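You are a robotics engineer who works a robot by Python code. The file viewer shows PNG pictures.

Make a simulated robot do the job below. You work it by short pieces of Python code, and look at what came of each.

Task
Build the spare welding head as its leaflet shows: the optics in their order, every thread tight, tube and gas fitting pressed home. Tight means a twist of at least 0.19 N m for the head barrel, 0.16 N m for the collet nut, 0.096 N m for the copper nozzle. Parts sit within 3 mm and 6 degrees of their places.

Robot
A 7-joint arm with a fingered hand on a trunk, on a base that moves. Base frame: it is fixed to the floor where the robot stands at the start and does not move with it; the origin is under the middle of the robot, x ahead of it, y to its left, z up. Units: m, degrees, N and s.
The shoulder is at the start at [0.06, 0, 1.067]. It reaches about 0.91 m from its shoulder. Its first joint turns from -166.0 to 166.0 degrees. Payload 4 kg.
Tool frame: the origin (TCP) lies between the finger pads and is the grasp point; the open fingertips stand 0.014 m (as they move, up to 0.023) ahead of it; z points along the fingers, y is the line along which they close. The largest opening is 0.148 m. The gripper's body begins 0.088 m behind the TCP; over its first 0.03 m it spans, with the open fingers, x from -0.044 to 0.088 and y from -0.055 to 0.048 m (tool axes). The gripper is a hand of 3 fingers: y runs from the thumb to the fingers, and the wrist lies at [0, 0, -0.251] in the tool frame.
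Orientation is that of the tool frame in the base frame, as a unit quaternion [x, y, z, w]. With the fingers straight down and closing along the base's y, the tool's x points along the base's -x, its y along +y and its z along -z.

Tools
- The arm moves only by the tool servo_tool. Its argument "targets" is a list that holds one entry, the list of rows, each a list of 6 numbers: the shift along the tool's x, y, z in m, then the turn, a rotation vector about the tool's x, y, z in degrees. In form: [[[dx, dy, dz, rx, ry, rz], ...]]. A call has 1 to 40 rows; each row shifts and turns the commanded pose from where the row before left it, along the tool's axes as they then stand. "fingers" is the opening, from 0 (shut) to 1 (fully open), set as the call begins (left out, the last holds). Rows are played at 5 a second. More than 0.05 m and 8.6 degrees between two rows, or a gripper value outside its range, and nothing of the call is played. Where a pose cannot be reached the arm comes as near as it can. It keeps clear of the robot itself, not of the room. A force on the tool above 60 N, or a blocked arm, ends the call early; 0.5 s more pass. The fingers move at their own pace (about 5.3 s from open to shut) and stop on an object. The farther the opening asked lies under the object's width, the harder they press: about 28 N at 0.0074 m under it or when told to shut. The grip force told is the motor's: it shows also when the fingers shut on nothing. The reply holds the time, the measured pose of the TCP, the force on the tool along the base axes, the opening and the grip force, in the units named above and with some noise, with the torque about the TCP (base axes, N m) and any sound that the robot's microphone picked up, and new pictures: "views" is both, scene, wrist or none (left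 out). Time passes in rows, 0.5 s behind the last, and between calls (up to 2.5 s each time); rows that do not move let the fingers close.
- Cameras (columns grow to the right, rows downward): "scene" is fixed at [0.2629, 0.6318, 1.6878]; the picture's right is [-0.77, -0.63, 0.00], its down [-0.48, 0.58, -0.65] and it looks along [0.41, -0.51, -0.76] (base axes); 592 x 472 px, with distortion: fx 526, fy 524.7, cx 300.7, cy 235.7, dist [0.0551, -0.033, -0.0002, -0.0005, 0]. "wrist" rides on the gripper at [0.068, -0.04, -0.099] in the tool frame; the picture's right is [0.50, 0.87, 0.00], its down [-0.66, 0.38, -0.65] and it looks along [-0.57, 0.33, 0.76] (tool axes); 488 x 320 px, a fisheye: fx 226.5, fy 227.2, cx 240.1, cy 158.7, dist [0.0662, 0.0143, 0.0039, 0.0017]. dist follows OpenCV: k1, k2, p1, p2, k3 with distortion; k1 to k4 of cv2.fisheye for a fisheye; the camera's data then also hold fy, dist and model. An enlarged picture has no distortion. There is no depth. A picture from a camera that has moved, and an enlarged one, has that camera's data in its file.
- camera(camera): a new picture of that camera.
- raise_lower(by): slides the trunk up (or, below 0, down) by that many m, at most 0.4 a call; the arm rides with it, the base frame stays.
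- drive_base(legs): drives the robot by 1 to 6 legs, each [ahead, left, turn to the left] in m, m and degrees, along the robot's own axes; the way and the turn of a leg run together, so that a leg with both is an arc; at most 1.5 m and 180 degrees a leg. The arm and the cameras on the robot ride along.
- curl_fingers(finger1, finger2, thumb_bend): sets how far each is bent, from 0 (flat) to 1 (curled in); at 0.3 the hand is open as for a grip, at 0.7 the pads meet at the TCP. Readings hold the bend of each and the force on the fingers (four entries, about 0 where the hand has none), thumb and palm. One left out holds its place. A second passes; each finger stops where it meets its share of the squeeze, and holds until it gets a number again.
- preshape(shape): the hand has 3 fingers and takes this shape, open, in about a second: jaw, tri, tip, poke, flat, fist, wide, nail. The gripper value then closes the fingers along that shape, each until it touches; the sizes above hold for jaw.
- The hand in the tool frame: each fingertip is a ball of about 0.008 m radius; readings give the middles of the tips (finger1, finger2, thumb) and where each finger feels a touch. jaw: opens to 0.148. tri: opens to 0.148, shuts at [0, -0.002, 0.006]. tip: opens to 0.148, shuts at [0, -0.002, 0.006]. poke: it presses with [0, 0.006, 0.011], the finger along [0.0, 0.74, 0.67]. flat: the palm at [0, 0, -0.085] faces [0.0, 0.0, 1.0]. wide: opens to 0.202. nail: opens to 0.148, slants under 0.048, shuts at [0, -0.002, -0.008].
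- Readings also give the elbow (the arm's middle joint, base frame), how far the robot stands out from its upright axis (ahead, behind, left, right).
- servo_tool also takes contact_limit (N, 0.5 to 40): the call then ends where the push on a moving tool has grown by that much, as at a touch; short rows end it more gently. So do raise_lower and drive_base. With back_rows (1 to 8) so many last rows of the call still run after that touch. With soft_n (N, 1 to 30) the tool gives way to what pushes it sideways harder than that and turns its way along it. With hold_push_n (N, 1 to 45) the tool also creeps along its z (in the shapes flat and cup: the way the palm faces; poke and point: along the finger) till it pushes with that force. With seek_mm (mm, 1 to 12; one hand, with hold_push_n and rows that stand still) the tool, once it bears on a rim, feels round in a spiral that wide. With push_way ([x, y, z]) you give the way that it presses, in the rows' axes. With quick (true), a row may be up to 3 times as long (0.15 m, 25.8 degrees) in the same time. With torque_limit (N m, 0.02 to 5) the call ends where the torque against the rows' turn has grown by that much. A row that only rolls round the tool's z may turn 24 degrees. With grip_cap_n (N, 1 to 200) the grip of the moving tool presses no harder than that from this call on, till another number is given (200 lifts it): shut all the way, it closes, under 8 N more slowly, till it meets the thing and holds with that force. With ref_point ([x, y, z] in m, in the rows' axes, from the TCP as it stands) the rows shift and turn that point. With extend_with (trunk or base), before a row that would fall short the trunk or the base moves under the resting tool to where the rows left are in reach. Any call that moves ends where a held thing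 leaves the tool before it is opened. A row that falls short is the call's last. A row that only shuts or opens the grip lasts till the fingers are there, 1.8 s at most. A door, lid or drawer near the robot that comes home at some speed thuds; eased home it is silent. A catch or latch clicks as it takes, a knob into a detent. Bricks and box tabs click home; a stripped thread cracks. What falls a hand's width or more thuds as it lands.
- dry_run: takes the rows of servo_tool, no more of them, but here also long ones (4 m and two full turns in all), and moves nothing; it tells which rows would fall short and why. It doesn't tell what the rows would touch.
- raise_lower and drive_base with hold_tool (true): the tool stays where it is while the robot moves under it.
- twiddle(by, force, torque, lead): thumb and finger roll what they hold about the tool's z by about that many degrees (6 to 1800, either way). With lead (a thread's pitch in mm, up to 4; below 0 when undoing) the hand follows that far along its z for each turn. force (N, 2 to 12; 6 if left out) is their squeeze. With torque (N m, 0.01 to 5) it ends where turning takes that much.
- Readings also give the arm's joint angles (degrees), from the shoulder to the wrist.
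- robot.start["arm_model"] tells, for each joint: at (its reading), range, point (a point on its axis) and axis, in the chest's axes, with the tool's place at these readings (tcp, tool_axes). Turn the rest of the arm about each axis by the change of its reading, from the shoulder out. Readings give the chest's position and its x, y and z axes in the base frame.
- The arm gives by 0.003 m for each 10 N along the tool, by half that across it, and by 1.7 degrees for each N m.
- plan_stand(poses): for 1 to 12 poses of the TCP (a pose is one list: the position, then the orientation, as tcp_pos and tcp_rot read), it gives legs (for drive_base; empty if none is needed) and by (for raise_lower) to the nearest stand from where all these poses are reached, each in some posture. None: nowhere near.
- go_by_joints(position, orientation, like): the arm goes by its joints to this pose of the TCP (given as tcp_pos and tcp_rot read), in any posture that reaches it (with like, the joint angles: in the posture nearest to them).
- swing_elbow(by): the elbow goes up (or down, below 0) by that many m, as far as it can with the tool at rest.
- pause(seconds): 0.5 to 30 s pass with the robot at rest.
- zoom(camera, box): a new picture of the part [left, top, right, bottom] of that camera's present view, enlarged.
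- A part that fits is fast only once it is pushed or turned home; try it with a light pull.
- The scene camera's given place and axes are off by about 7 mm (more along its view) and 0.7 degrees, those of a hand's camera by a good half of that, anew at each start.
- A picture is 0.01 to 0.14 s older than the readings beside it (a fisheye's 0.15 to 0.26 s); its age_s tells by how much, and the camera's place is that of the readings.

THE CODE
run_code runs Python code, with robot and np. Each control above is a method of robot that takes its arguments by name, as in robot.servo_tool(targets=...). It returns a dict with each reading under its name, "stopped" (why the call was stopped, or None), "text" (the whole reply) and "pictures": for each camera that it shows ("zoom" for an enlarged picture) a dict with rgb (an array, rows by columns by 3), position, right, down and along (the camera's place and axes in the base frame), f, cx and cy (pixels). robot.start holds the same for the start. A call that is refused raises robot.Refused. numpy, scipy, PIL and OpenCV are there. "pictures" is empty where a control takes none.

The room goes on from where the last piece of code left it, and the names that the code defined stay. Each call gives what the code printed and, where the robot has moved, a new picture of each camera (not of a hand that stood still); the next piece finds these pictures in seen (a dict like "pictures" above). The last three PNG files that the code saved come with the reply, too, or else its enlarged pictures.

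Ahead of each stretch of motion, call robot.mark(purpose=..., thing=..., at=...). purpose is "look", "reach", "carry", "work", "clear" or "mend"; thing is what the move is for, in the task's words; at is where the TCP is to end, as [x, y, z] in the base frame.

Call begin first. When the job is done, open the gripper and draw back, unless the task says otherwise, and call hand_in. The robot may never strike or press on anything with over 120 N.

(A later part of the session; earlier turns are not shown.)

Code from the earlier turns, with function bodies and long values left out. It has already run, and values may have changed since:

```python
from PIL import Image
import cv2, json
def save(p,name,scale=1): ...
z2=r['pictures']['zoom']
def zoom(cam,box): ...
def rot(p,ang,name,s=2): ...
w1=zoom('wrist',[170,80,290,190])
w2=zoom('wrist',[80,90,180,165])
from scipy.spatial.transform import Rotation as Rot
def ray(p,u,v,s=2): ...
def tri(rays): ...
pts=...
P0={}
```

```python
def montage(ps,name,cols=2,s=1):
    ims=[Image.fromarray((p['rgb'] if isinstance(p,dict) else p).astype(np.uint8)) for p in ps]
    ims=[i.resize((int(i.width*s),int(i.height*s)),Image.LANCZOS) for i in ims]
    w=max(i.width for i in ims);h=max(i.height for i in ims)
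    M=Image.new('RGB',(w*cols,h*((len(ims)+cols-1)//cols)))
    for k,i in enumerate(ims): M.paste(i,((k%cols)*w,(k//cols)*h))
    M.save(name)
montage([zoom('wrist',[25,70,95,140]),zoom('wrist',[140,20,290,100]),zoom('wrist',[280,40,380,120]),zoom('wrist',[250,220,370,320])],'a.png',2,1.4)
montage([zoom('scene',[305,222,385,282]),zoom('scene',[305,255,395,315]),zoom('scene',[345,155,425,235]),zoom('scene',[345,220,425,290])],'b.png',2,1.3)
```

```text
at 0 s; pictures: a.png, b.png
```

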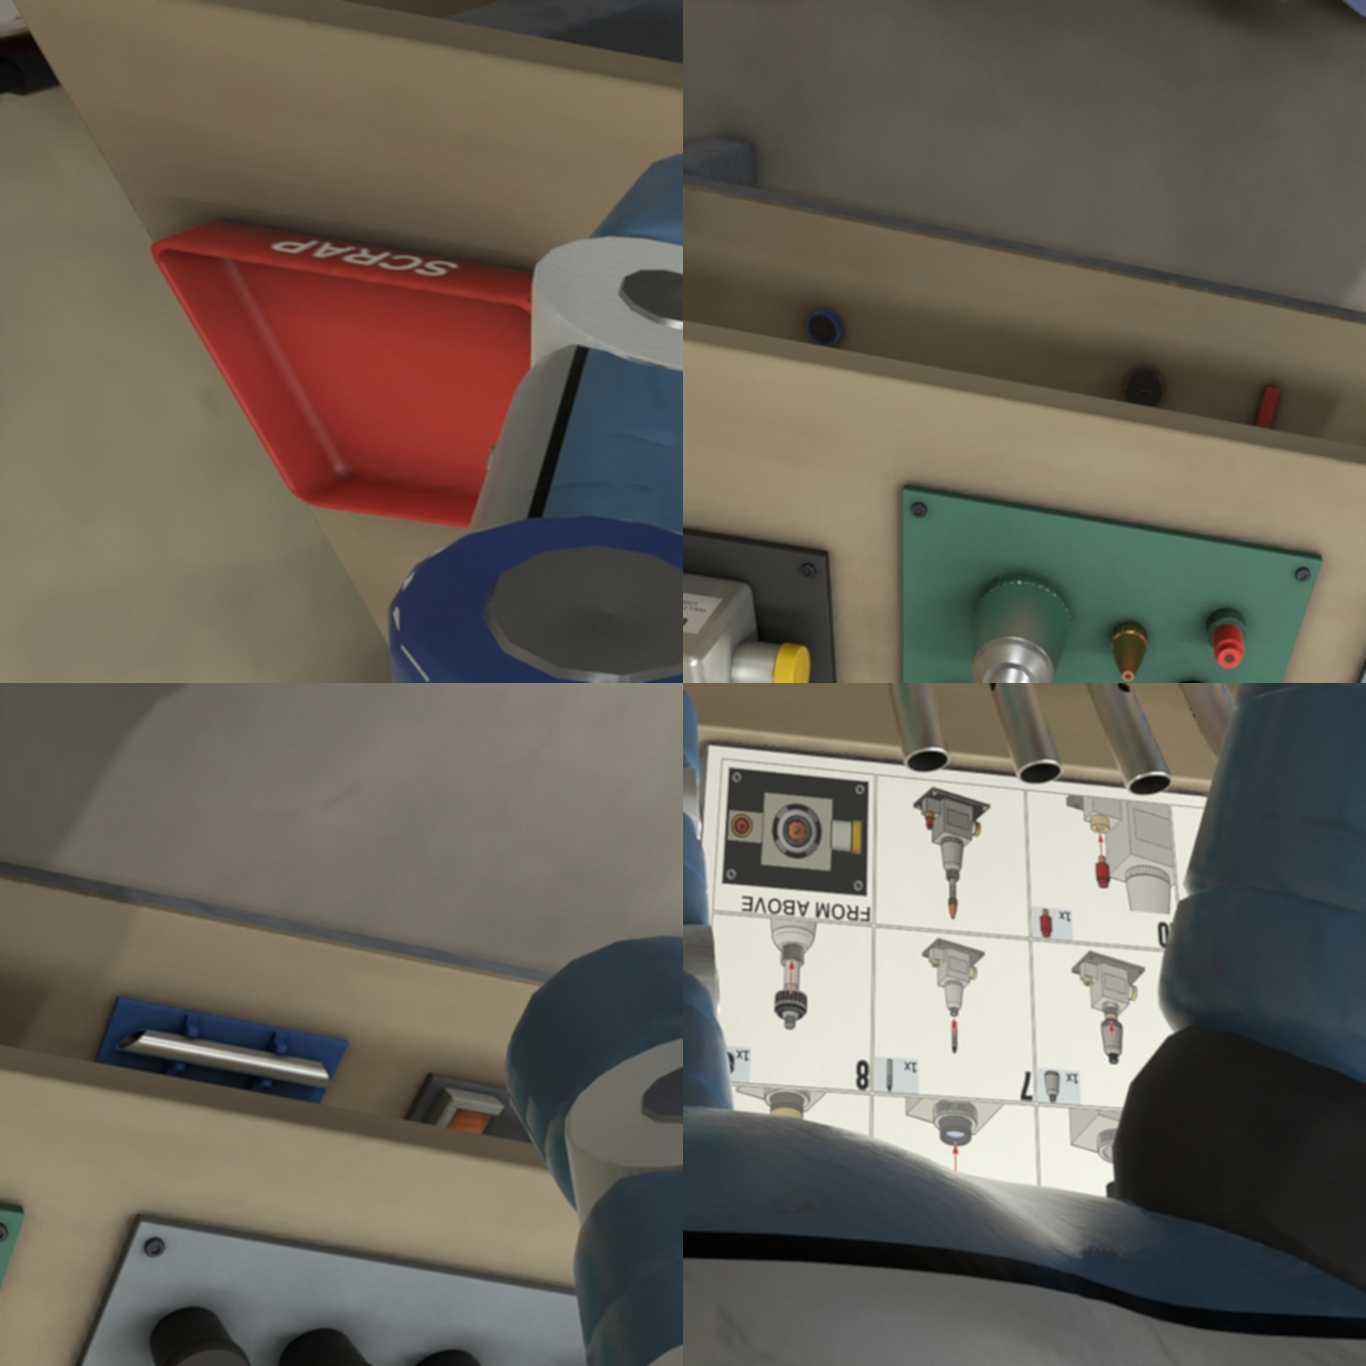

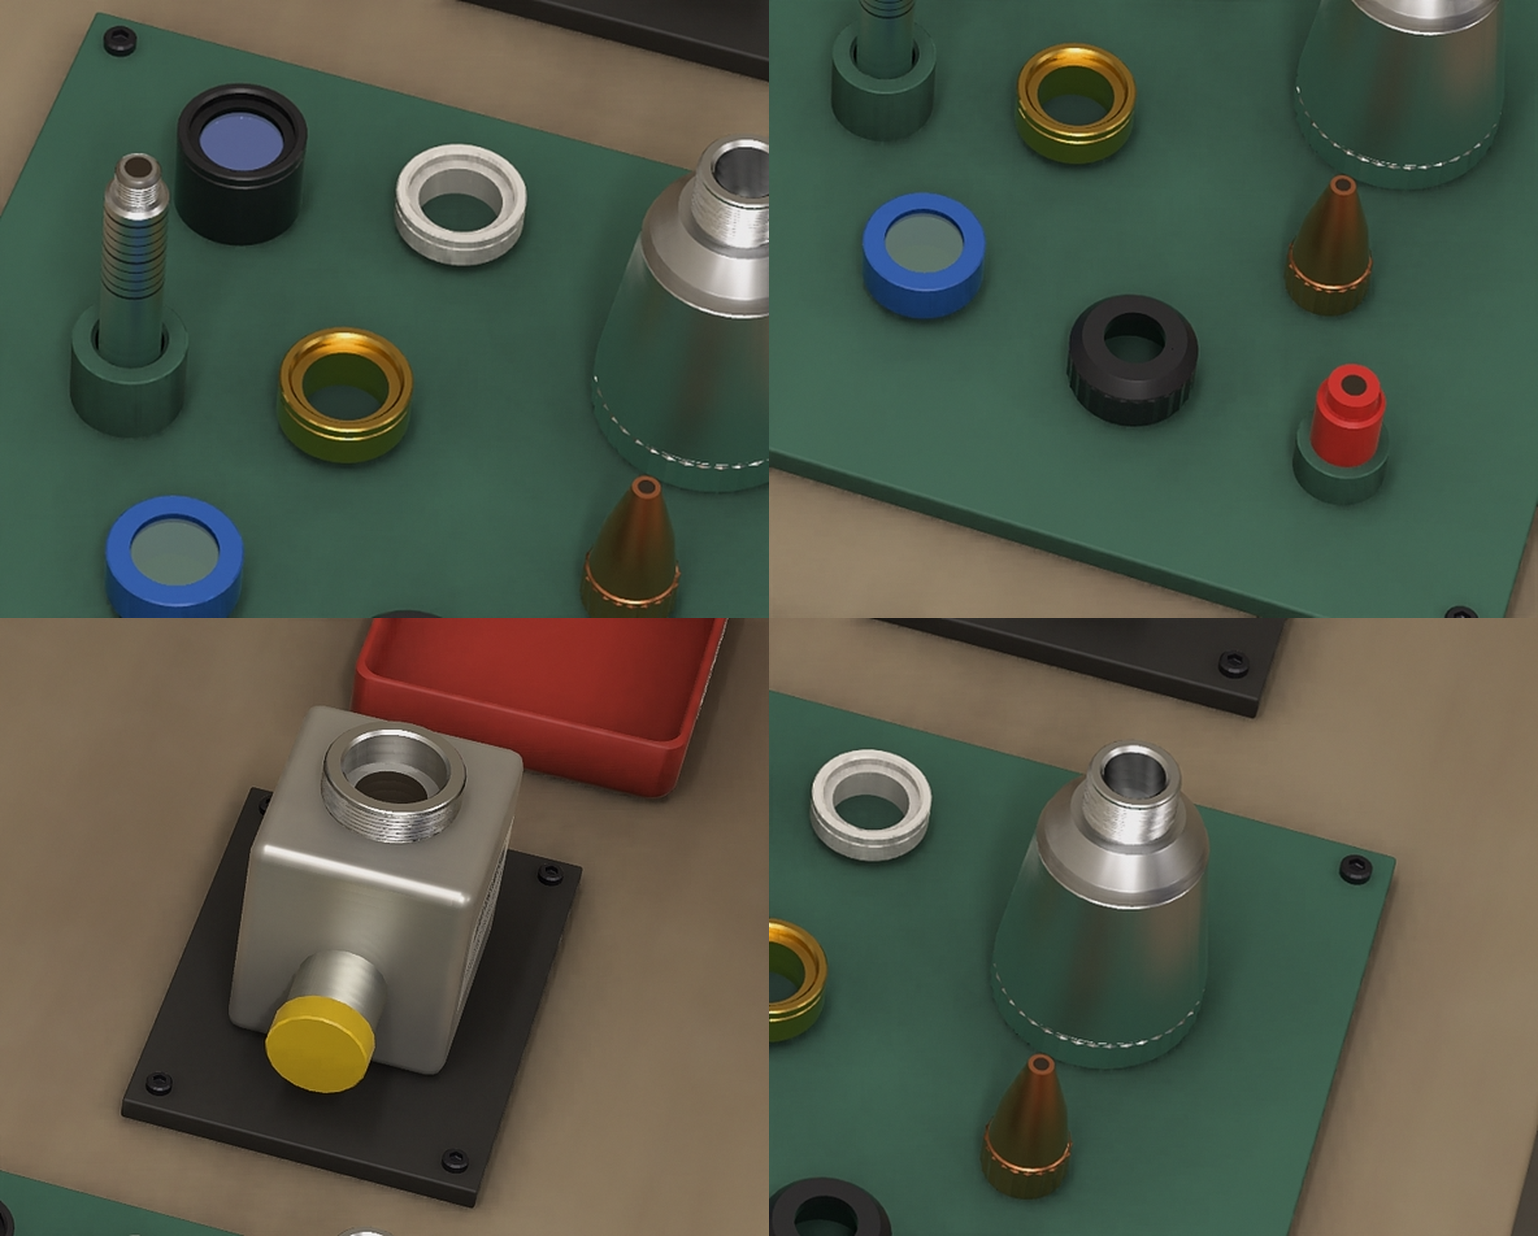

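```python
for i in range(3):
    r=robot.camera(camera='wrist'); print({k:v for k,v in r.items() if k not in('pictures',)}); print({k:v for k,v in r['pictures']['wrist'].items() if k!='rgb'})
R0=Rot.from_quat([0,1,0,0])
def Ryaw(psi): return Rot.from_euler('z',psi,degrees=True)*R0
q=list(R0.as_quat())
poses=[[0.695,0.002,0.81]+q,[0.674,-0.174,1.08]+q,[0.674,-0.174,0.88]+q,[0.6376,0.1,0.8]+q,[0.528,0.08,0.82]+q,[0.69,-0.22,0.85]+q]
print(robot.plan_stand(poses=poses))
def onz(r_,z):
    o,d=r_;return o+d*(z-o[2])/d[2]
zz=zoom('scene',[200,0,592,472])
for px in [(893,300),(850,545),(770,940),(637,243),(330,940)]:
    p=onz(ray(zz,*px),0.782);print(px,p,p[0]*.9415+p[1]*.337,-p[0]*.337+p[1]*.9415)
print([m for m in dir(robot) if not m.startswith('_')])
```

```text
{'stopped': None, 'text': 'taken', 'taken': ''}
{'position': array([ 0.3261, -0.086 ,  1.2195]), 'right': array([-0.5007,  0.8656,  0.001 ]), 'down': array([0.6561, 0.3788, 0.6527]), 'along': array([ 0.5646,  0.3275, -0.7576]), 'f': 226.5, 'cx': 240.1, 'cy': 158.7, 'fy': 227.2, 'dist': array([0.0662, 0.0143, 0.0039, 0.0017]), 'model': 'fisheye', 'age_s': 0.213}
{'stopped': None, 'text': 'taken', 'taken': ''}
{'position': array([ 0.3261, -0.086 ,  1.2195]), 'right': array([-0.5007,  0.8656,  0.001 ]), 'down': array([0.6561, 0.3788, 0.6527]), 'along': array([ 0.5646,  0.3275, -0.7576]), 'f': 226.5, 'cx': 240.1, 'cy': 158.7, 'fy': 227.2, 'dist': array([0.0662, 0.0143, 0.0039, 0.0017]), 'model': 'fisheye', 'age_s': 0.213}
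{'stopped': None, 'text': 'taken', 'taken': ''}
{'position': array([ 0.3261, -0.086 ,  1.2195]), 'right': array([-0.5007,  0.8656,  0.001 ]), 'down': array([0.6561, 0.3788, 0.6527]), 'along': array([ 0.5646,  0.3275, -0.7576]), 'f': 226.5, 'cx': 240.1, 'cy': 158.7, 'fy': 227.2, 'dist': array([0.0662, 0.0143, 0.0039, 0.0017]), 'model': 'fisheye', 'age_s': 0.213}
{'stopped': None, 'text': 'legs: [[0.15, -0.075, 0.0]]\nby: 0.0', 'legs': [[0.15, -0.075, 0.0]], 'by': 0.0, 'pictures': {}}
(893, 300) [ 0.6378 -0.4657  0.782 ] 0.44358778609307603 -0.6534046849002824
(850, 545) [ 0.4782 -0.0792  0.782 ] 0.4235046507571694 -0.23576160027404447
(770, 940) [0.3243 0.315  0.782 ] 0.4114794630382763 0.18729210072423955
(637, 243) [ 0.9695 -0.3501  0.782 ] 0.7948217566193576 -0.6563145962907571
(330, 940) [0.601  0.5421 0.782 ] 0.7485853091223746 0.30786991693950705
['Refused', 'start']
at 0 s; pictures: scene, wrist, 023_zoom.png
```

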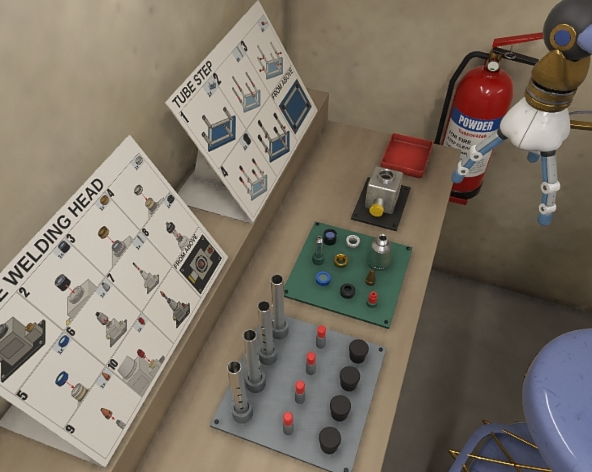

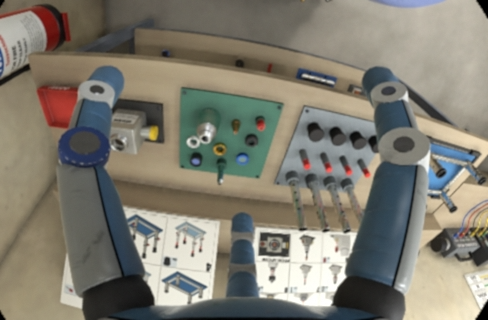

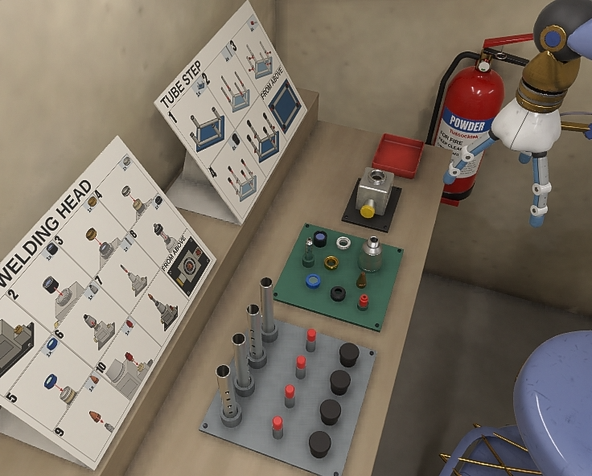

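```python
from scipy.optimize import least_squares
AM=robot.start['arm_model']
def fk(qd):
    R=np.eye(3);t=np.zeros(3)
    for i in range(7):
        a=np.array(AM['axis'][i]);a=a/np.linalg.norm(a);p=np.array(AM['point'][i])
        Ri=Rot.from_rotvec(a*np.radians(qd[i]-AM['at'][i])).as_matrix()
        t=t+R@(p-Ri@p);R=R@Ri
    return R@np.array(AM['tcp'])+t, R@np.array(AM['tool_axes']).T
rng_=np.array(AM['range'])
def ik(p,R,chest,q0=None):
    q0=np.array(AM['at']) if q0 is None else np.array(q0)
    def f(q):
        pp,RR=fk(q)
        return np.r_[(pp+chest-p)*1000,np.degrees(Rot.from_matrix(RR@R.as_matrix().T).as_rotvec())*3,(q-q0)*0.003]
    s=least_squares(f,q0,bounds=(rng_[:,0],rng_[:,1]));return s.x,np.linalg.norm(s.fun[:6])
for ch in [(0.10,-0.075,1.067),(0.12,-0.08,1.067)]:
    for p in poses: 
        qq,e=ik(np.array(p[:3]),R0,np.array(ch));print(ch,p[:3],qq.round(0),round(e,2))
za=zoom('scene',[430,310,592,472]);zb=zoom('wrist',[280,0,470,60])
montage([za,zb],'a.png',2,1.3)
```

```text
(0.1, -0.075, 1.067) [0.695, 0.002, 0.81] [-14.  50.  -9.  84.   9.  47. -88.] 0.0
(0.1, -0.075, 1.067) [0.674, -0.174, 1.08] [   2.   30.  -15.   69.    8.   82. -106.] 0.0
(0.1, -0.075, 1.067) [0.674, -0.174, 0.88] [   3.   41.  -11.   88.    9.   53. -107.] 0.0
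(0.1, -0.075, 1.067) [0.6376, 0.1, 0.8] [-27.  47.  -9.  93.  10.  41. -77.] 0.0
(0.1, -0.075, 1.067) [0.528, 0.08, 0.82] [-31.  32. -10. 119.  10.  30. -76.] 0.0
(0.1, -0.075, 1.067) [0.69, -0.22, 0.85] [   9.   47.  -10.   81.    9.   53. -111.] 0.0
(0.12, -0.08, 1.067) [0.695, 0.002, 0.81] [-15.  48.  -9.  89.  10.  44. -88.] 0.0
(0.12, -0.08, 1.067) [0.674, -0.174, 1.08] [  -0.   26.  -16.   75.    7.   80. -106.] 0.0
(0.12, -0.08, 1.067) [0.674, -0.174, 0.88] [   3.   38.  -11.   93.    9.   50. -108.] 0.0
(0.12, -0.08, 1.067) [0.6376, 0.1, 0.8] [-28.  45.  -9.  97.  10.  39. -76.] 0.0
(0.12, -0.08, 1.067) [0.528, 0.08, 0.82] [-33.  30. -10. 122.  10.  28. -74.] 0.0
(0.12, -0.08, 1.067) [0.69, -0.22, 0.85] [   9.   44.  -10.   87.    9.   50. -112.] 0.0
at 0 s; pictures: a.png
```

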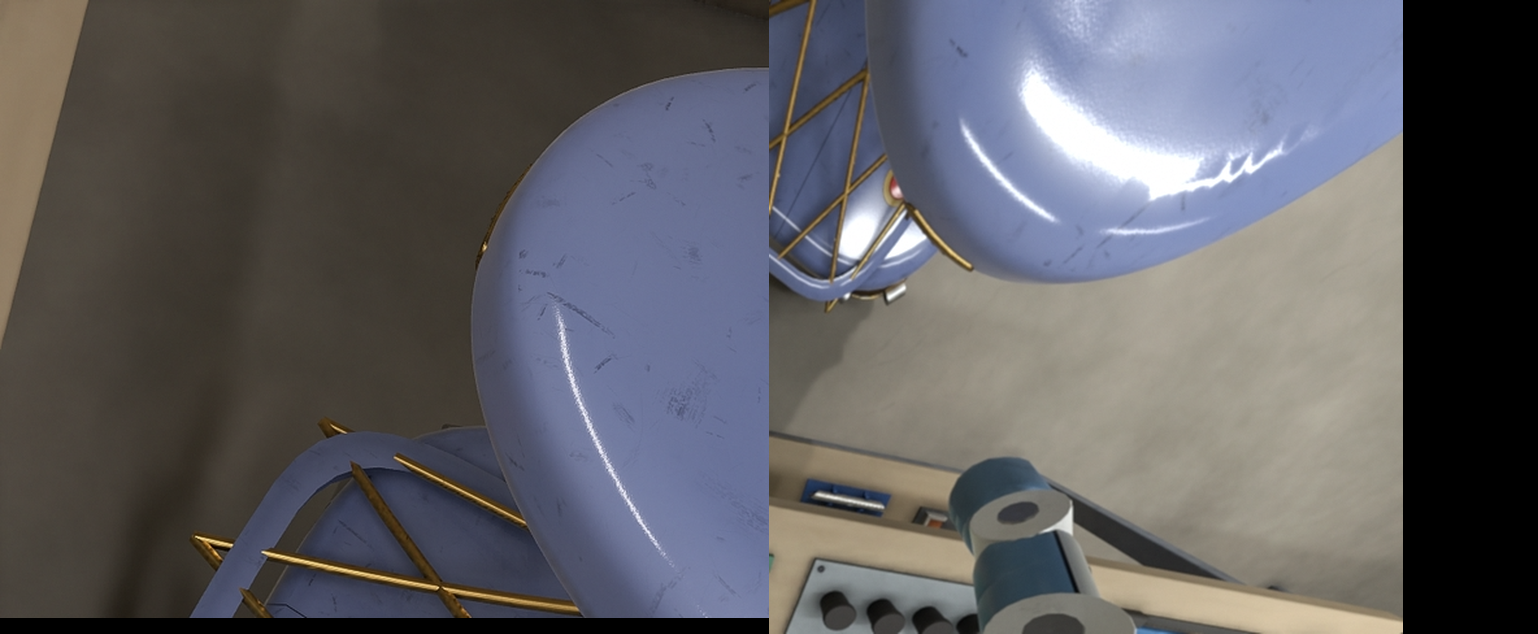

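```python
LOG=[]
def show(r,keys=('t','tcp_pos','tcp_rot','contact_force','wrist_torque','gripper_width','grip_force','finger forces','fingertips','joint angles')):
    print('stopped:',r['stopped'])
    skip={'stopped','text','pictures','elbow','trunk travel left (down, up)','robot x, y, heading','stands out','chest position','chest axes','shape','bend'}
    print('; '.join(f'{k}: {v}' for k,v in r.items() if k not in skip))
def rec(r):
    global last
    last=r;LOG.append({k:v for k,v in r.items() if k!='pictures'});return r
robot.mark(purpose='reach',thing='lens (first of the optics)',at=[0.504,-0.12,1.12])
r=rec(robot.drive_base(legs=[[0.11,-0.075,0]]));print(r['text'])
r=rec(robot.preshape(shape='tip'));print(r['text'])
p=robot.camera(camera='wrist')['pictures']['wrist'];print({k:v for k,v in p.items() if k!='rgb'})
```

```text
t: 1.6
tcp_pos: [0.5051, -0.1196, 1.1194]
tcp_rot: [0.0, 1.0, 0.0, 0.0]
contact_force: [0.2, 0.1, 0.2]
wrist_torque: [-0.01, -0.01, -0.02]
gripper_width: 0.1479
grip_force: 0.2
shape: jaw
bend: [0.3, 0.3, 0.3]
finger forces: [0.0, 0.0, 0.0, 0.1, 0.0, 0.0]
fingertips: [[0.0717, 0.0409, 0.0056], [-0.0709, 0.041, 0.0064], [-0.0003, -0.082, 0.0062]]
joint angles: [-11.4, -4.0, -18.0, 106.5, -1.3, 77.4, -96.3]
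elbow: [0.182, -0.0814, 1.4037]
trunk travel left (down, up): [-0.502, 0.088]
robot x, y, heading: [0.1089, -0.0739, -0.0]
stands out: [0.477, 0.343, 0.323, 0.323]
chest position: [0.1102, -0.0745, 1.0656]
chest axes: [[1.0, -0.0002, -0.0004], [0.0002, 1.0, 0.0001], [0.0004, -0.0001, 1.0]]
t: 2.5
tcp_pos: [0.5047, -0.1201, 1.1186]
tcp_rot: [0.0, 1.0, 0.0, 0.0]
contact_force: [0.0, 0.6, 0.1]
wrist_torque: [-0.03, 0.02, -0.01]
gripper_width: 0.1479
grip_force: 0.1
shape: tip
bend: [0.3, 0.3, 0.3]
finger forces: [0.0, 0.0, 0.1, 0.0, 0.0, 0.0]
fingertips: [[0.0717, 0.0409, 0.0056], [-0.0709, 0.041, 0.0064], [-0.0003, -0.082, 0.0062]]
joint angles: [-11.4, -4.0, -18.0, 106.5, -1.3, 77.4, -96.3]
elbow: [0.182, -0.0814, 1.4037]
trunk travel left (down, up): [-0.502, 0.088]
robot x, y, heading: [0.1085, -0.0736, -0.0]
stands out: [0.477, 0.343, 0.323, 0.323]
chest position: [0.1097, -0.0741, 1.0669]
chest axes: [[1.0, -0.0002, 0.0], [0.0002, 1.0, -0.0001], [0.0, 0.0001, 1.0]]
{'position': array([ 0.4356, -0.1602,  1.2194]), 'right': array([-0.5   ,  0.866 ,  0.0005]), 'down': array([0.6555, 0.3782, 0.6537]), 'along': array([ 0.566 ,  0.3273, -0.7567]), 'f': 226.5, 'cx': 240.1, 'cy': 158.7, 'fy': 227.2, 'dist': array([0.0662, 0.0143, 0.0039, 0.0017]), 'model': 'fisheye', 'age_s': 0.227}
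at 3 s; pictures: scene, wrist
```

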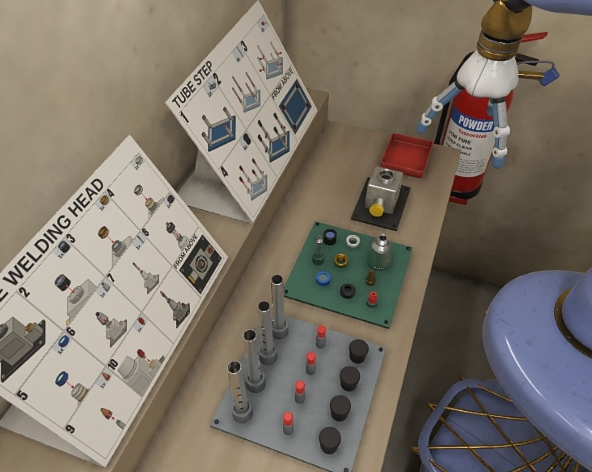

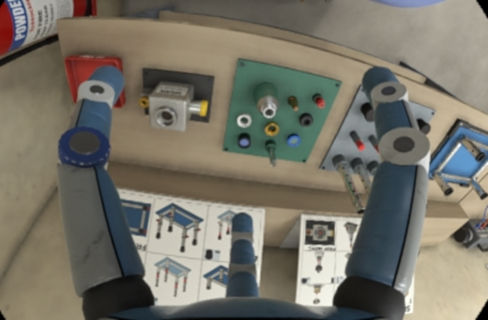

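```python
def proj(p,X):
    X=np.atleast_2d(X)-np.array(p['position'])
    x=X@np.array(p['right']);y=X@np.array(p['down']);z=X@np.array(p['along'])
    m=p.get('model')
    if m=='fisheye':
        rr=np.hypot(x,y);th=np.arctan2(rr,z);k=p['dist'];td=th*(1+k[0]*th**2+k[1]*th**4+k[2]*th**6+k[3]*th**8)
        return np.c_[p['cx']+p['f']*td*x/rr,p['cy']+p['fy']*td*y/rr]
    a=x/z;b=y/z
    if m=='radial':
        k=p['dist'];r2=a*a+b*b;s=1+k[0]*r2+k[1]*r2**2;a=a*s;b=b*s
    return np.c_[p['cx']+p['f']*a,p['cy']+p.get('fy',p['f'])*b]
def zoom_at(cam,X,rad,full=None,minhalf=20):
    full=full or robot.camera(camera=cam)['pictures'][cam]
    u,v=proj(full,X)[0];d=np.linalg.norm(np.array(X)-full['position']);h=max(minhalf,full['f']*rad/d)
    H,W=full['rgb'].shape[:2]
    if not(3<u<W-3 and 3<v<H-3): return None
    return zoom(cam,[float(max(0,u-h)),float(max(0,v-h)),float(min(W,u+h)),float(min(H,v+h))])
w3=zoom('wrist',[218,52,346,172]); save(w3,'a.png',2)
w4=zoom('wrist',[130,58,222,140]); save(w4,'b.png',2)
print({k:v for k,v in w4.items() if k!='rgb'})
```

```text
{'position': array([ 0.4356, -0.1602,  1.2194]), 'right': array([-0.5   ,  0.866 ,  0.0005]), 'down': array([0.6555, 0.3782, 0.6537]), 'along': array([ 0.566 ,  0.3273, -0.7567]), 'f': 1041.2, 'cx': 571.3, 'cy': 547.5, 'age_s': 0.227}
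at 3 s; pictures: a.png, b.png
```

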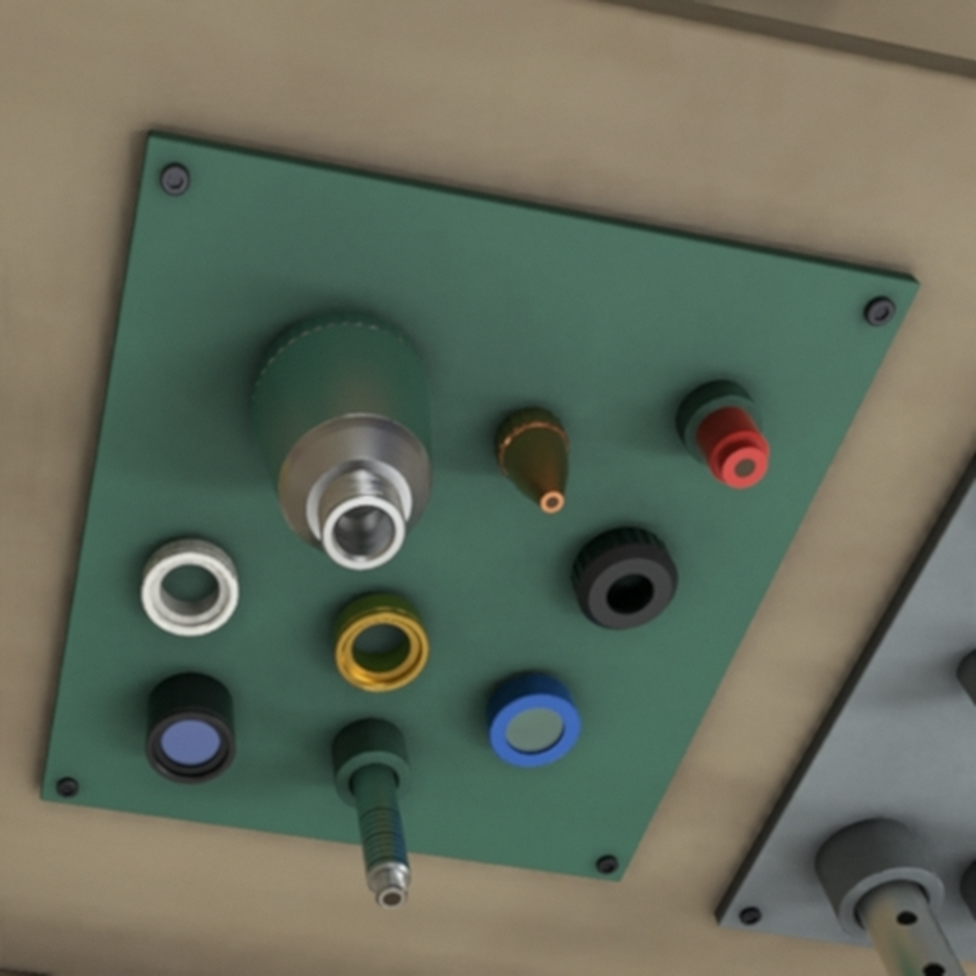

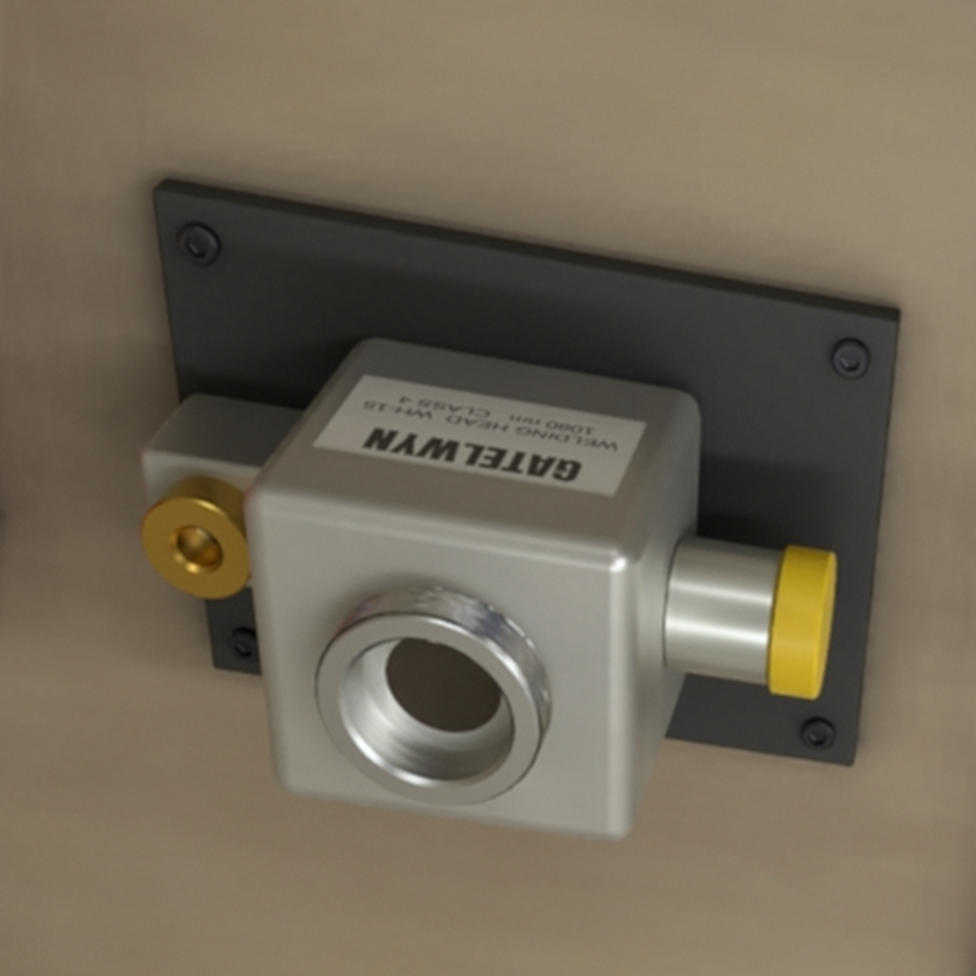

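```python
from scipy.interpolate import make_interp_spline
from scipy.spatial.transform import Slerp
cmdP=np.array([0.5045,-0.120,1.1197]);cmdR=R0
def rows_from(poses):
    P,R=cmdP.copy(),cmdR;rows=[]
    for p,r_ in poses:
        rows.append([float(x) for x in np.r_[R.inv().apply(p-P),np.degrees((R.inv()*r_).as_rotvec())]]);P,R=p,r_
    return rows
def path(wps,R1=None,blend=0.03,vmax=0.036,wmax=7.5,nmin=2,rspan=(0,1)):
    # polyline with rounded corners, eased speed
    W=[cmdP.copy()]+[np.array(w,float) for w in wps];pts=[W[0]]
    for i in range(1,len(W)-1):
        a,b,c=W[i-1],W[i],W[i+1];la=np.linalg.norm(b-a);lc=np.linalg.norm(c-b)
        bl=blend[i-1] if hasattr(blend,'__len__') else blend
        da=min(bl,la*(0.5 if i>1 else 0.9));dc=min(bl,lc*(0.5 if i<len(W)-2 else 0.9))
        s=b+(a-b)/la*da;e=b+(c-b)/lc*dc
        for t in np.linspace(0,1,20): pts.append((1-t)**2*s+2*t*(1-t)*b+t*t*e)
    pts.append(W[-1]);pts=np.array(pts);L=np.r_[0,np.cumsum(np.linalg.norm(np.diff(pts,axis=0),axis=1)+1e-12)]
    R1=cmdR if R1 is None else R1;ang=np.degrees((cmdR.inv()*R1).magnitude());sl=Slerp([0,1],Rot.concatenate([cmdR,R1]))
    n=nmin
    while True:
        k=np.arange(n)+.5;v=np.minimum(1,np.minimum(k,n-k)/2.5);s=np.cumsum(v)/v.sum()
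        sr=np.clip((s-rspan[0])/(rspan[1]-rspan[0]),0,1)
        if v.max()/v.sum()*L[-1]<=vmax*v.max() and np.diff(np.r_[0,sr]).max()*ang<=wmax or n>=40: break
        n+=1
    return [(np.array([np.interp(si*L[-1],L,pts[:,j]) for j in range(3)]),sl(min(1,ri))) for si,ri in zip(s,sr)]
def play(poses,width=None,still=0,pre=0,**kw):
    global cmdP,cmdR
    rows=[[0.]*6]*pre+rows_from(poses)+[[0.]*6]*still
    if width is not None: kw['fingers']=float(width/0.148)
    r=rec(robot.servo_tool(targets=[rows],**kw))
    if poses: cmdP,cmdR=poses[-1]
    return r
CAMT=np.array([0.0685,-0.0396,-0.0993])
def camR(p): return np.c_[p['right'],p['down'],p['along']]
e_=np.radians(40.8)
RC=np.c_[[0.5,0.8660,0],[-0.8660*np.cos(e_),0.5*np.cos(e_),-np.sin(e_)],[-0.8660*np.sin(e_),0.5*np.sin(e_),np.cos(e_)]]
def tool_from_cam(p):
    R=Rot.from_matrix(camR(p)@RC.T);return np.array(p['position'])-R.apply(CAMT),R
def wcam(): return robot.camera(camera='wrist')['pictures']['wrist']
def status():
    p=wcam();P,R=tool_from_cam(p)
    print('cmd',cmdP,'cam-tcp',P,'d mm',((P-cmdP)*1000).round(2),'rot err',np.degrees((R*cmdR.inv()).as_rotvec()).round(2));return p
robot.mark(purpose='reach',thing='lens (first of the optics)',at=[0.695,0.002,0.885])
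ps=path([[0.68,-0.008,0.96],[0.695,0.002,0.885]],blend=0.07,nmin=17);print(len(ps))
r=play(ps,width=0.046);show(r);full=status()
```

```text
17
stopped: None
t: 6.4; tcp_pos: [0.6953, 0.0023, 0.8842]; tcp_rot: [0.0, 1.0, 0.0, 0.0]; contact_force: [0.5, -0.2, 0.4]; wrist_torque: [0.01, -0.06, 0.04]; gripper_width: 0.0447; grip_force: 0.0; finger forces: [0.0, 0.0, 0.1, 0.0, 0.0, 0.0]; fingertips: [[0.0261, 0.015, 0.0058], [-0.0259, 0.0144, 0.0055], [0.0001, -0.0312, 0.006]]; joint angles: [-14.5, 41.2, -9.4, 85.3, 7.6, 54.1, -87.1]; joints allow a turn about the tool's z of: [290.0, -130.0]
cmd [0.695 0.002 0.885] cam-tcp [0.6937 0.0029 0.8859] d mm [-1.33  0.91  0.89] rot err [0.07 0.04 0.08]
at 6 s; pictures: scene, wrist
```

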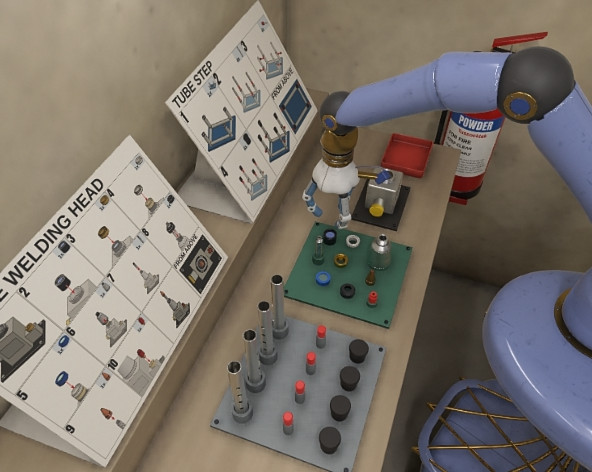

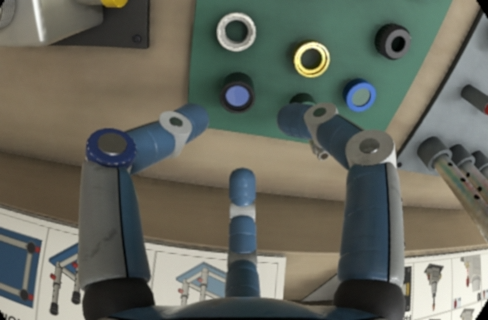

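```python
full3=full
s1=zoom('scene',[285,150,385,240]);save(s1,'a.png',2)
w5=zoom('wrist',[180,0,345,140]);save(w5,'b.png',2)
w6=zoom('wrist',[285,5,425,135]);save(w6,'c.png',2)
w7=zoom('wrist',[120,22,160,62]);w8=zoom('wrist',[70,60,410,320])
print({k:v for k,v in w5.items() if k!='rgb'})
```

```text
{'position': array([ 0.6253, -0.0369,  0.9852]), 'right': array([-0.5012,  0.8653,  0.0014]), 'down': array([0.6556, 0.3786, 0.6533]), 'along': array([ 0.5649,  0.3283, -0.757 ]), 'f': 555.5, 'cx': 172.6, 'cy': 504.5, 'age_s': 0.207}
at 6 s; pictures: a.png, b.png, c.png
```

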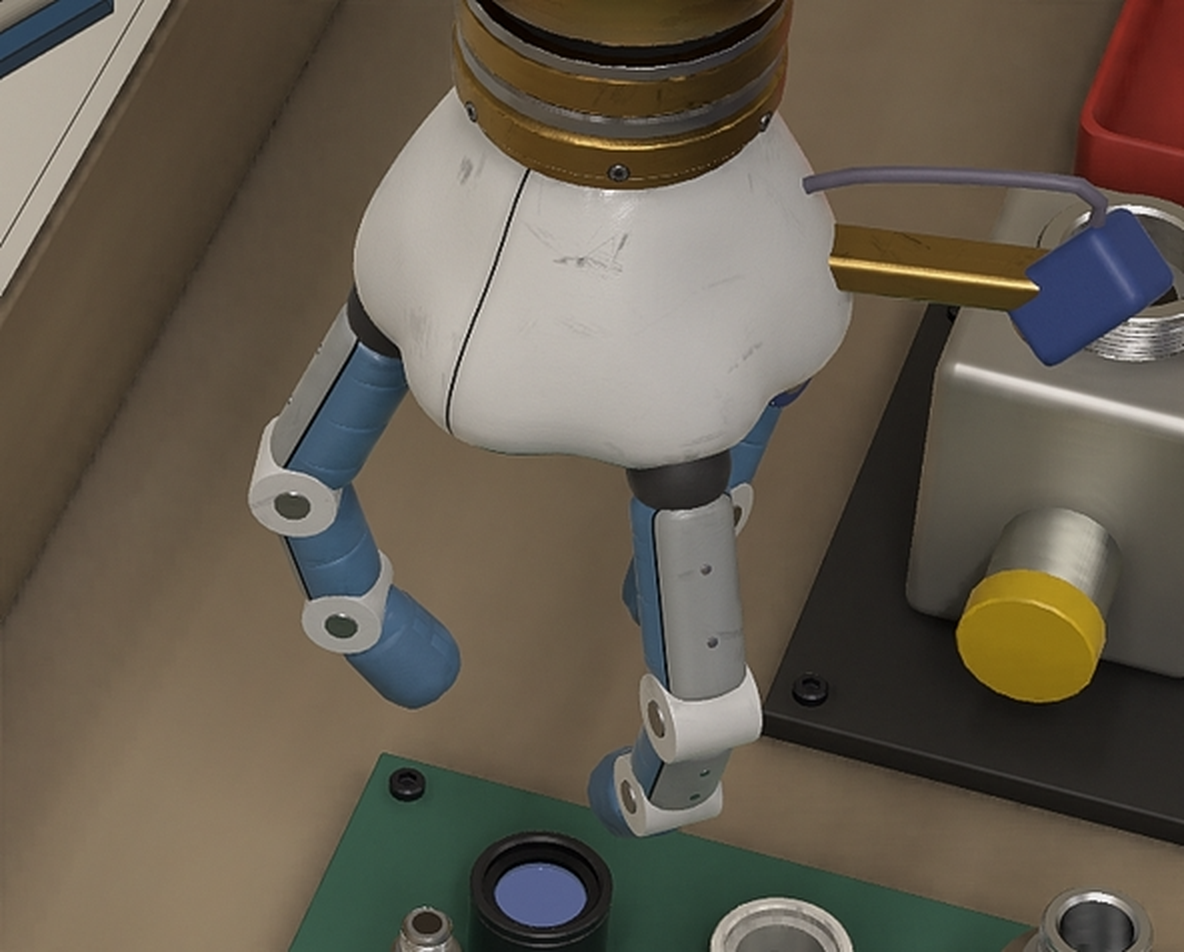

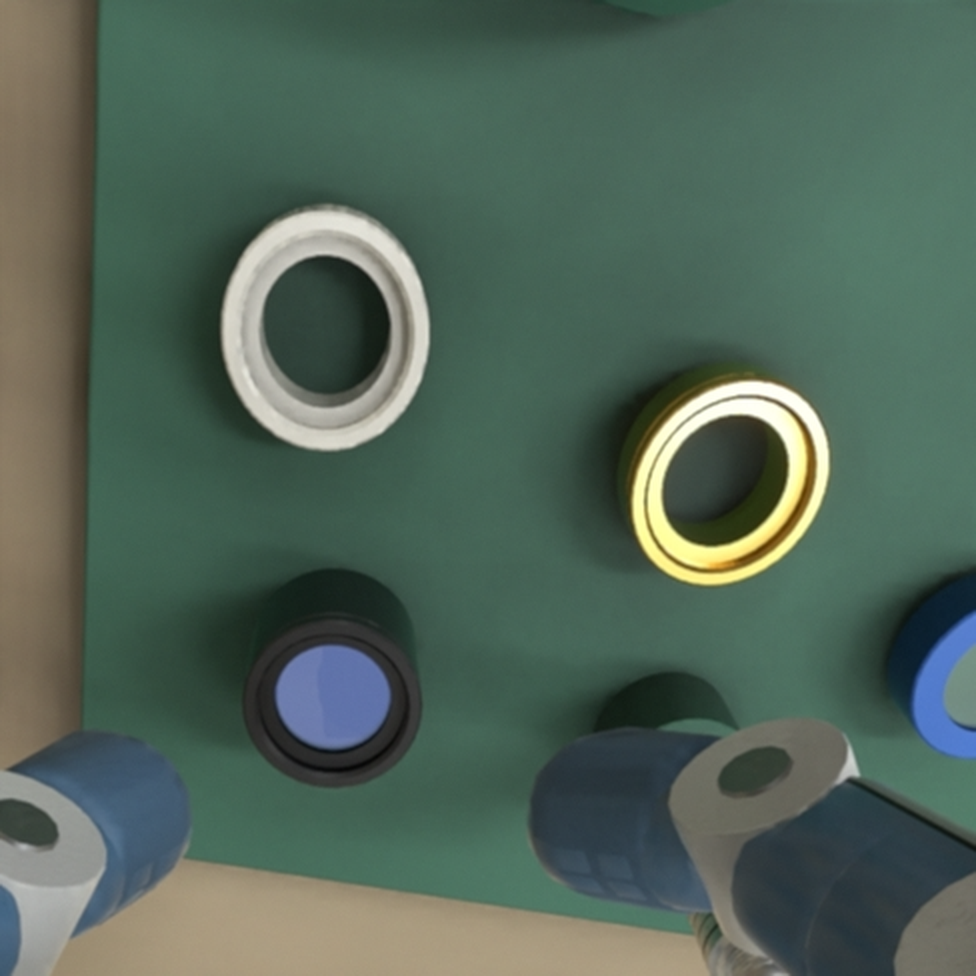

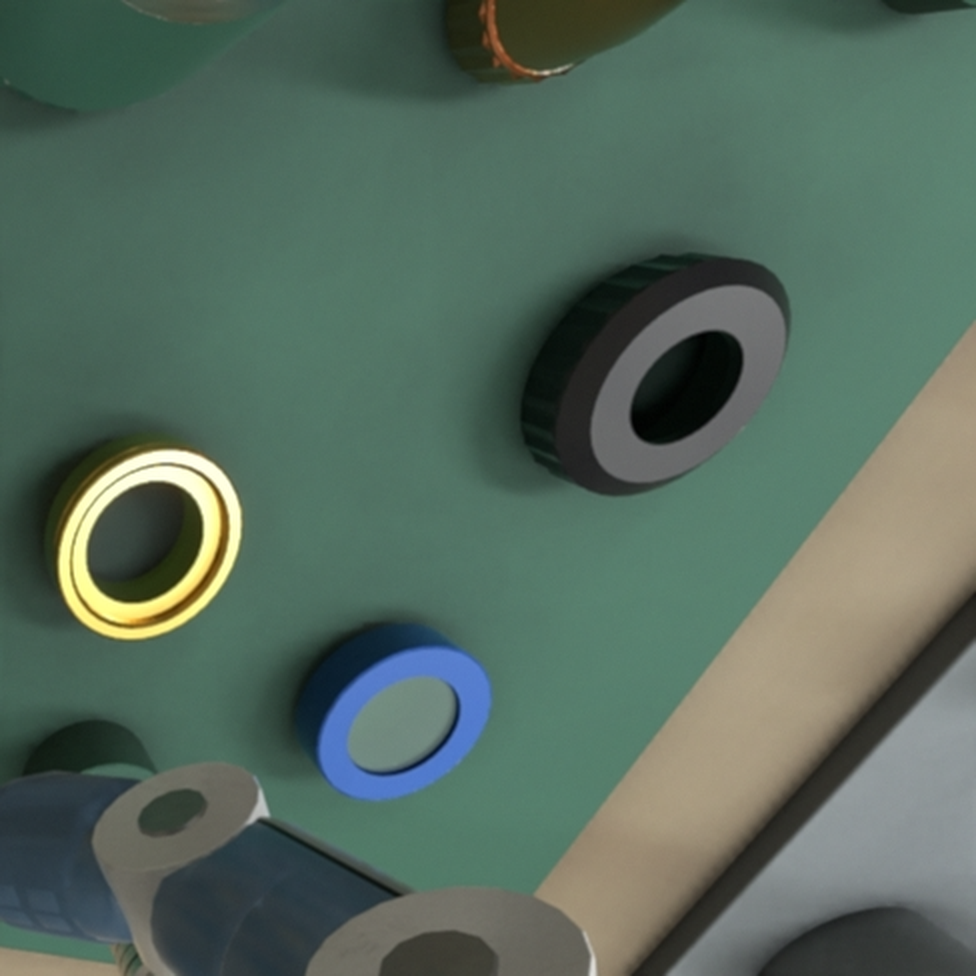

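```python
from scipy import ndimage as ndi
from scipy.optimize import minimize
def samp(p,X):
    uv=proj(p,X.reshape(-1,3));im=p.setdefault('_f',ndi.gaussian_filter(p['rgb'].astype(float),(0.6,0.6,0)))
    out=np.stack([ndi.map_coordinates(im[...,c],[uv[:,1],uv[:,0]],order=1,mode='nearest') for c in range(3)],-1)
    return out.reshape(X.shape[:-1]+(3,))
def rect(p,C,half,n=240):
    g=np.linspace(-half,half,n);X=np.stack([C[0]+0*g[None]-g[:,None],C[1]-g[None]+0*g[:,None],np.full((n,n),C[2])],-1)
    return np.ascontiguousarray(samp(p,X).clip(0,255).astype(np.uint8))   # up=+x, left=+y
def cscore(p,c,rad,ang,dr):
    e=np.c_[np.cos(ang),np.sin(ang),0*ang]
    d=samp(p,c+e*(rad+dr))-samp(p,c+e*(rad-dr));return np.mean(np.sqrt(np.linalg.norm(d,axis=-1)+2))
def fitc(p,C,rad,srch=0.003,rs=0.0008,arc=(0,360)):
    C=np.array(C,float);ang=np.radians(np.linspace(arc[0],arc[1],120,endpoint=False))
    pix=np.linalg.norm(C-p['position'])/p['f'];dr=max(0.7*pix,0.00012);st=max(0.0003,srch/10)
    g=np.arange(-srch,srch+1e-9,st);e=np.c_[np.cos(ang),np.sin(ang),0*ang][::2]
    G=np.array([[a,b,0] for a in g for b in g]);best=None
    for rr in (np.arange(rad-rs,rad+rs+1e-9,0.00027) if rs>0 else [rad]):
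        d=samp(p,C+G[:,None]+e[None]*(rr+max(dr,.00025)))-samp(p,C+G[:,None]+e[None]*(rr-max(dr,.00025)));s=np.sqrt(np.linalg.norm(d,axis=-1)+2).mean(1);i=s.argmax()
        if best is None or s[i]>best[0]: best=(s[i],G[i],rr)
    x0=np.r_[best[1][:2],best[2]]*1000
    o=minimize(lambda x:-cscore(p,C+np.r_[x[:2],0]/1000,x[2]/1000 if rs>0 else rad,ang,dr),x0,method='Nelder-Mead',options=dict(initial_simplex=x0+np.r_[np.zeros((1,3)),np.eye(3)*.15],xatol=.005,fatol=1e-4))
    return C+np.r_[o.x[:2],0]/1000,(o.x[2]/1000 if rs>0 else rad),-o.fun
def tile(p,c,rad,label='',half=None,n=240):
    half=half or max(0.018,rad*1.3) if rad>0.005 else (half or 0.008);im=rect(p,c,half,n);s=(n-1)/2/half
    for a in np.radians(np.arange(0,360,15)): cv2.circle(im,(int(round((n-1)/2+rad*s*np.cos(a))),int(round((n-1)/2+rad*s*np.sin(a)))),1,(255,0,255),-1)
    cv2.putText(im,label,(2,12),0,0.42,(255,255,0),1);return im
# hand-picked seeds (2x pixels)
seeds={
'lensg':(0.0085,{'z2':(435,447),'w1':(229,709),'w3':(191,742),'w5':(333,696)}),
'whiteb':(0.009,{'z2':(555,481),'w1':(210,556),'w3':(190,590),'w5':(326,332)}),
'brassb':(0.009,{'z2':(492,582),'w1':(418,613),'w3':(381,647),'w5':(726,481)}),
'blue':(0.0093,{'z2':(398,671),'w1':(594,694),'w3':(535,730),'w6':(404,725)}),
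'nut':(0.007,{'z2':(528,731),'w1':(662,563),'w3':(628,594),'w6':(687,388)}),
'barrel':(0.0100,{'z2':(712,464),'w1':(303,532),'w3':(364,532)}),
'tube':(0.0025,{'z2':(378,462),'w1':(415,881),'w3':(392,898)}),
'nozzle':(0.0016,{'z2':(657,637),'w1':(539,485),'w3':(552,502)}),
'gas':(0.0024,{'z2':(663,761),'w1':(738,449),'w3':(744,467)}),
's_fr':(0.0035,{'z2':(845,520),'w1':(129,159),'w3':(175,180)}),
's_fl':(0.0035,{'z2':(730,907),'w1':(881,286),'w3':(880,312)}),
's_br':(0.0035,{'z2':(368,391),'w1':(122,748),'w3':(67,788)}),
's_bl':(0.0035,{'z2':(203,747),'w1':(707,825),'w3':(607,865)}),
'b_fl':(0.0035,{'z2':(773,397),'w2':(789,367),'w4':(850,359)}),
'b_bl':(0.0035,{'z2':(570,344),'w2':(810,633),'w4':(818,735)}),
'neck':(0.015,{'z2':(731,130),'w4':(426,710)}),
}
PIC=dict(z2=z2,w1=w1,w2=w2,w3=w3,w4=w4,w5=w5,w6=w6,w7=w7)
VIEW=dict(z2='S',w1=0,w2=0,w3=1,w4=1,w5=2,w6=2,w7=2)
OBS={}
def addobs(name,view,p,c,sig=0.00012):
    X=camR(p).T@(c-p['position']);uv=proj(p,c)[0]
    OBS[(name,view)]=(np.array([(uv[0]-p['cx'])/p['f'],(uv[1]-p['cy'])/p['f'],1.]),sig)
tiles=[]
for k,(rad,d) in seeds.items():
    z=P0[k[:-1] if k in('lensg','whiteb','brassb') else k][2]-(0.002 if k in('lensg','whiteb','brassb') else 0)
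    for pn,uv in d.items():
        p=PIC[pn];c0=onz(ray(p,*uv),z);c,rr,s=fitc(p,c0,rad,srch=0.0012,rs=0.0008 if rad>0.005 else 0.0003)
        addobs(k,VIEW[pn],p,c,0.0003 if k[1]=='_' else 0.00015);P0.setdefault(k,c)
        tiles.append(tile(p,c,rr,f'{k} {pn} r{rr*1000:.2f}',n=170))
montage(tiles,'a.png',8)
```

```text
at 6 s; pictures: a.png
```

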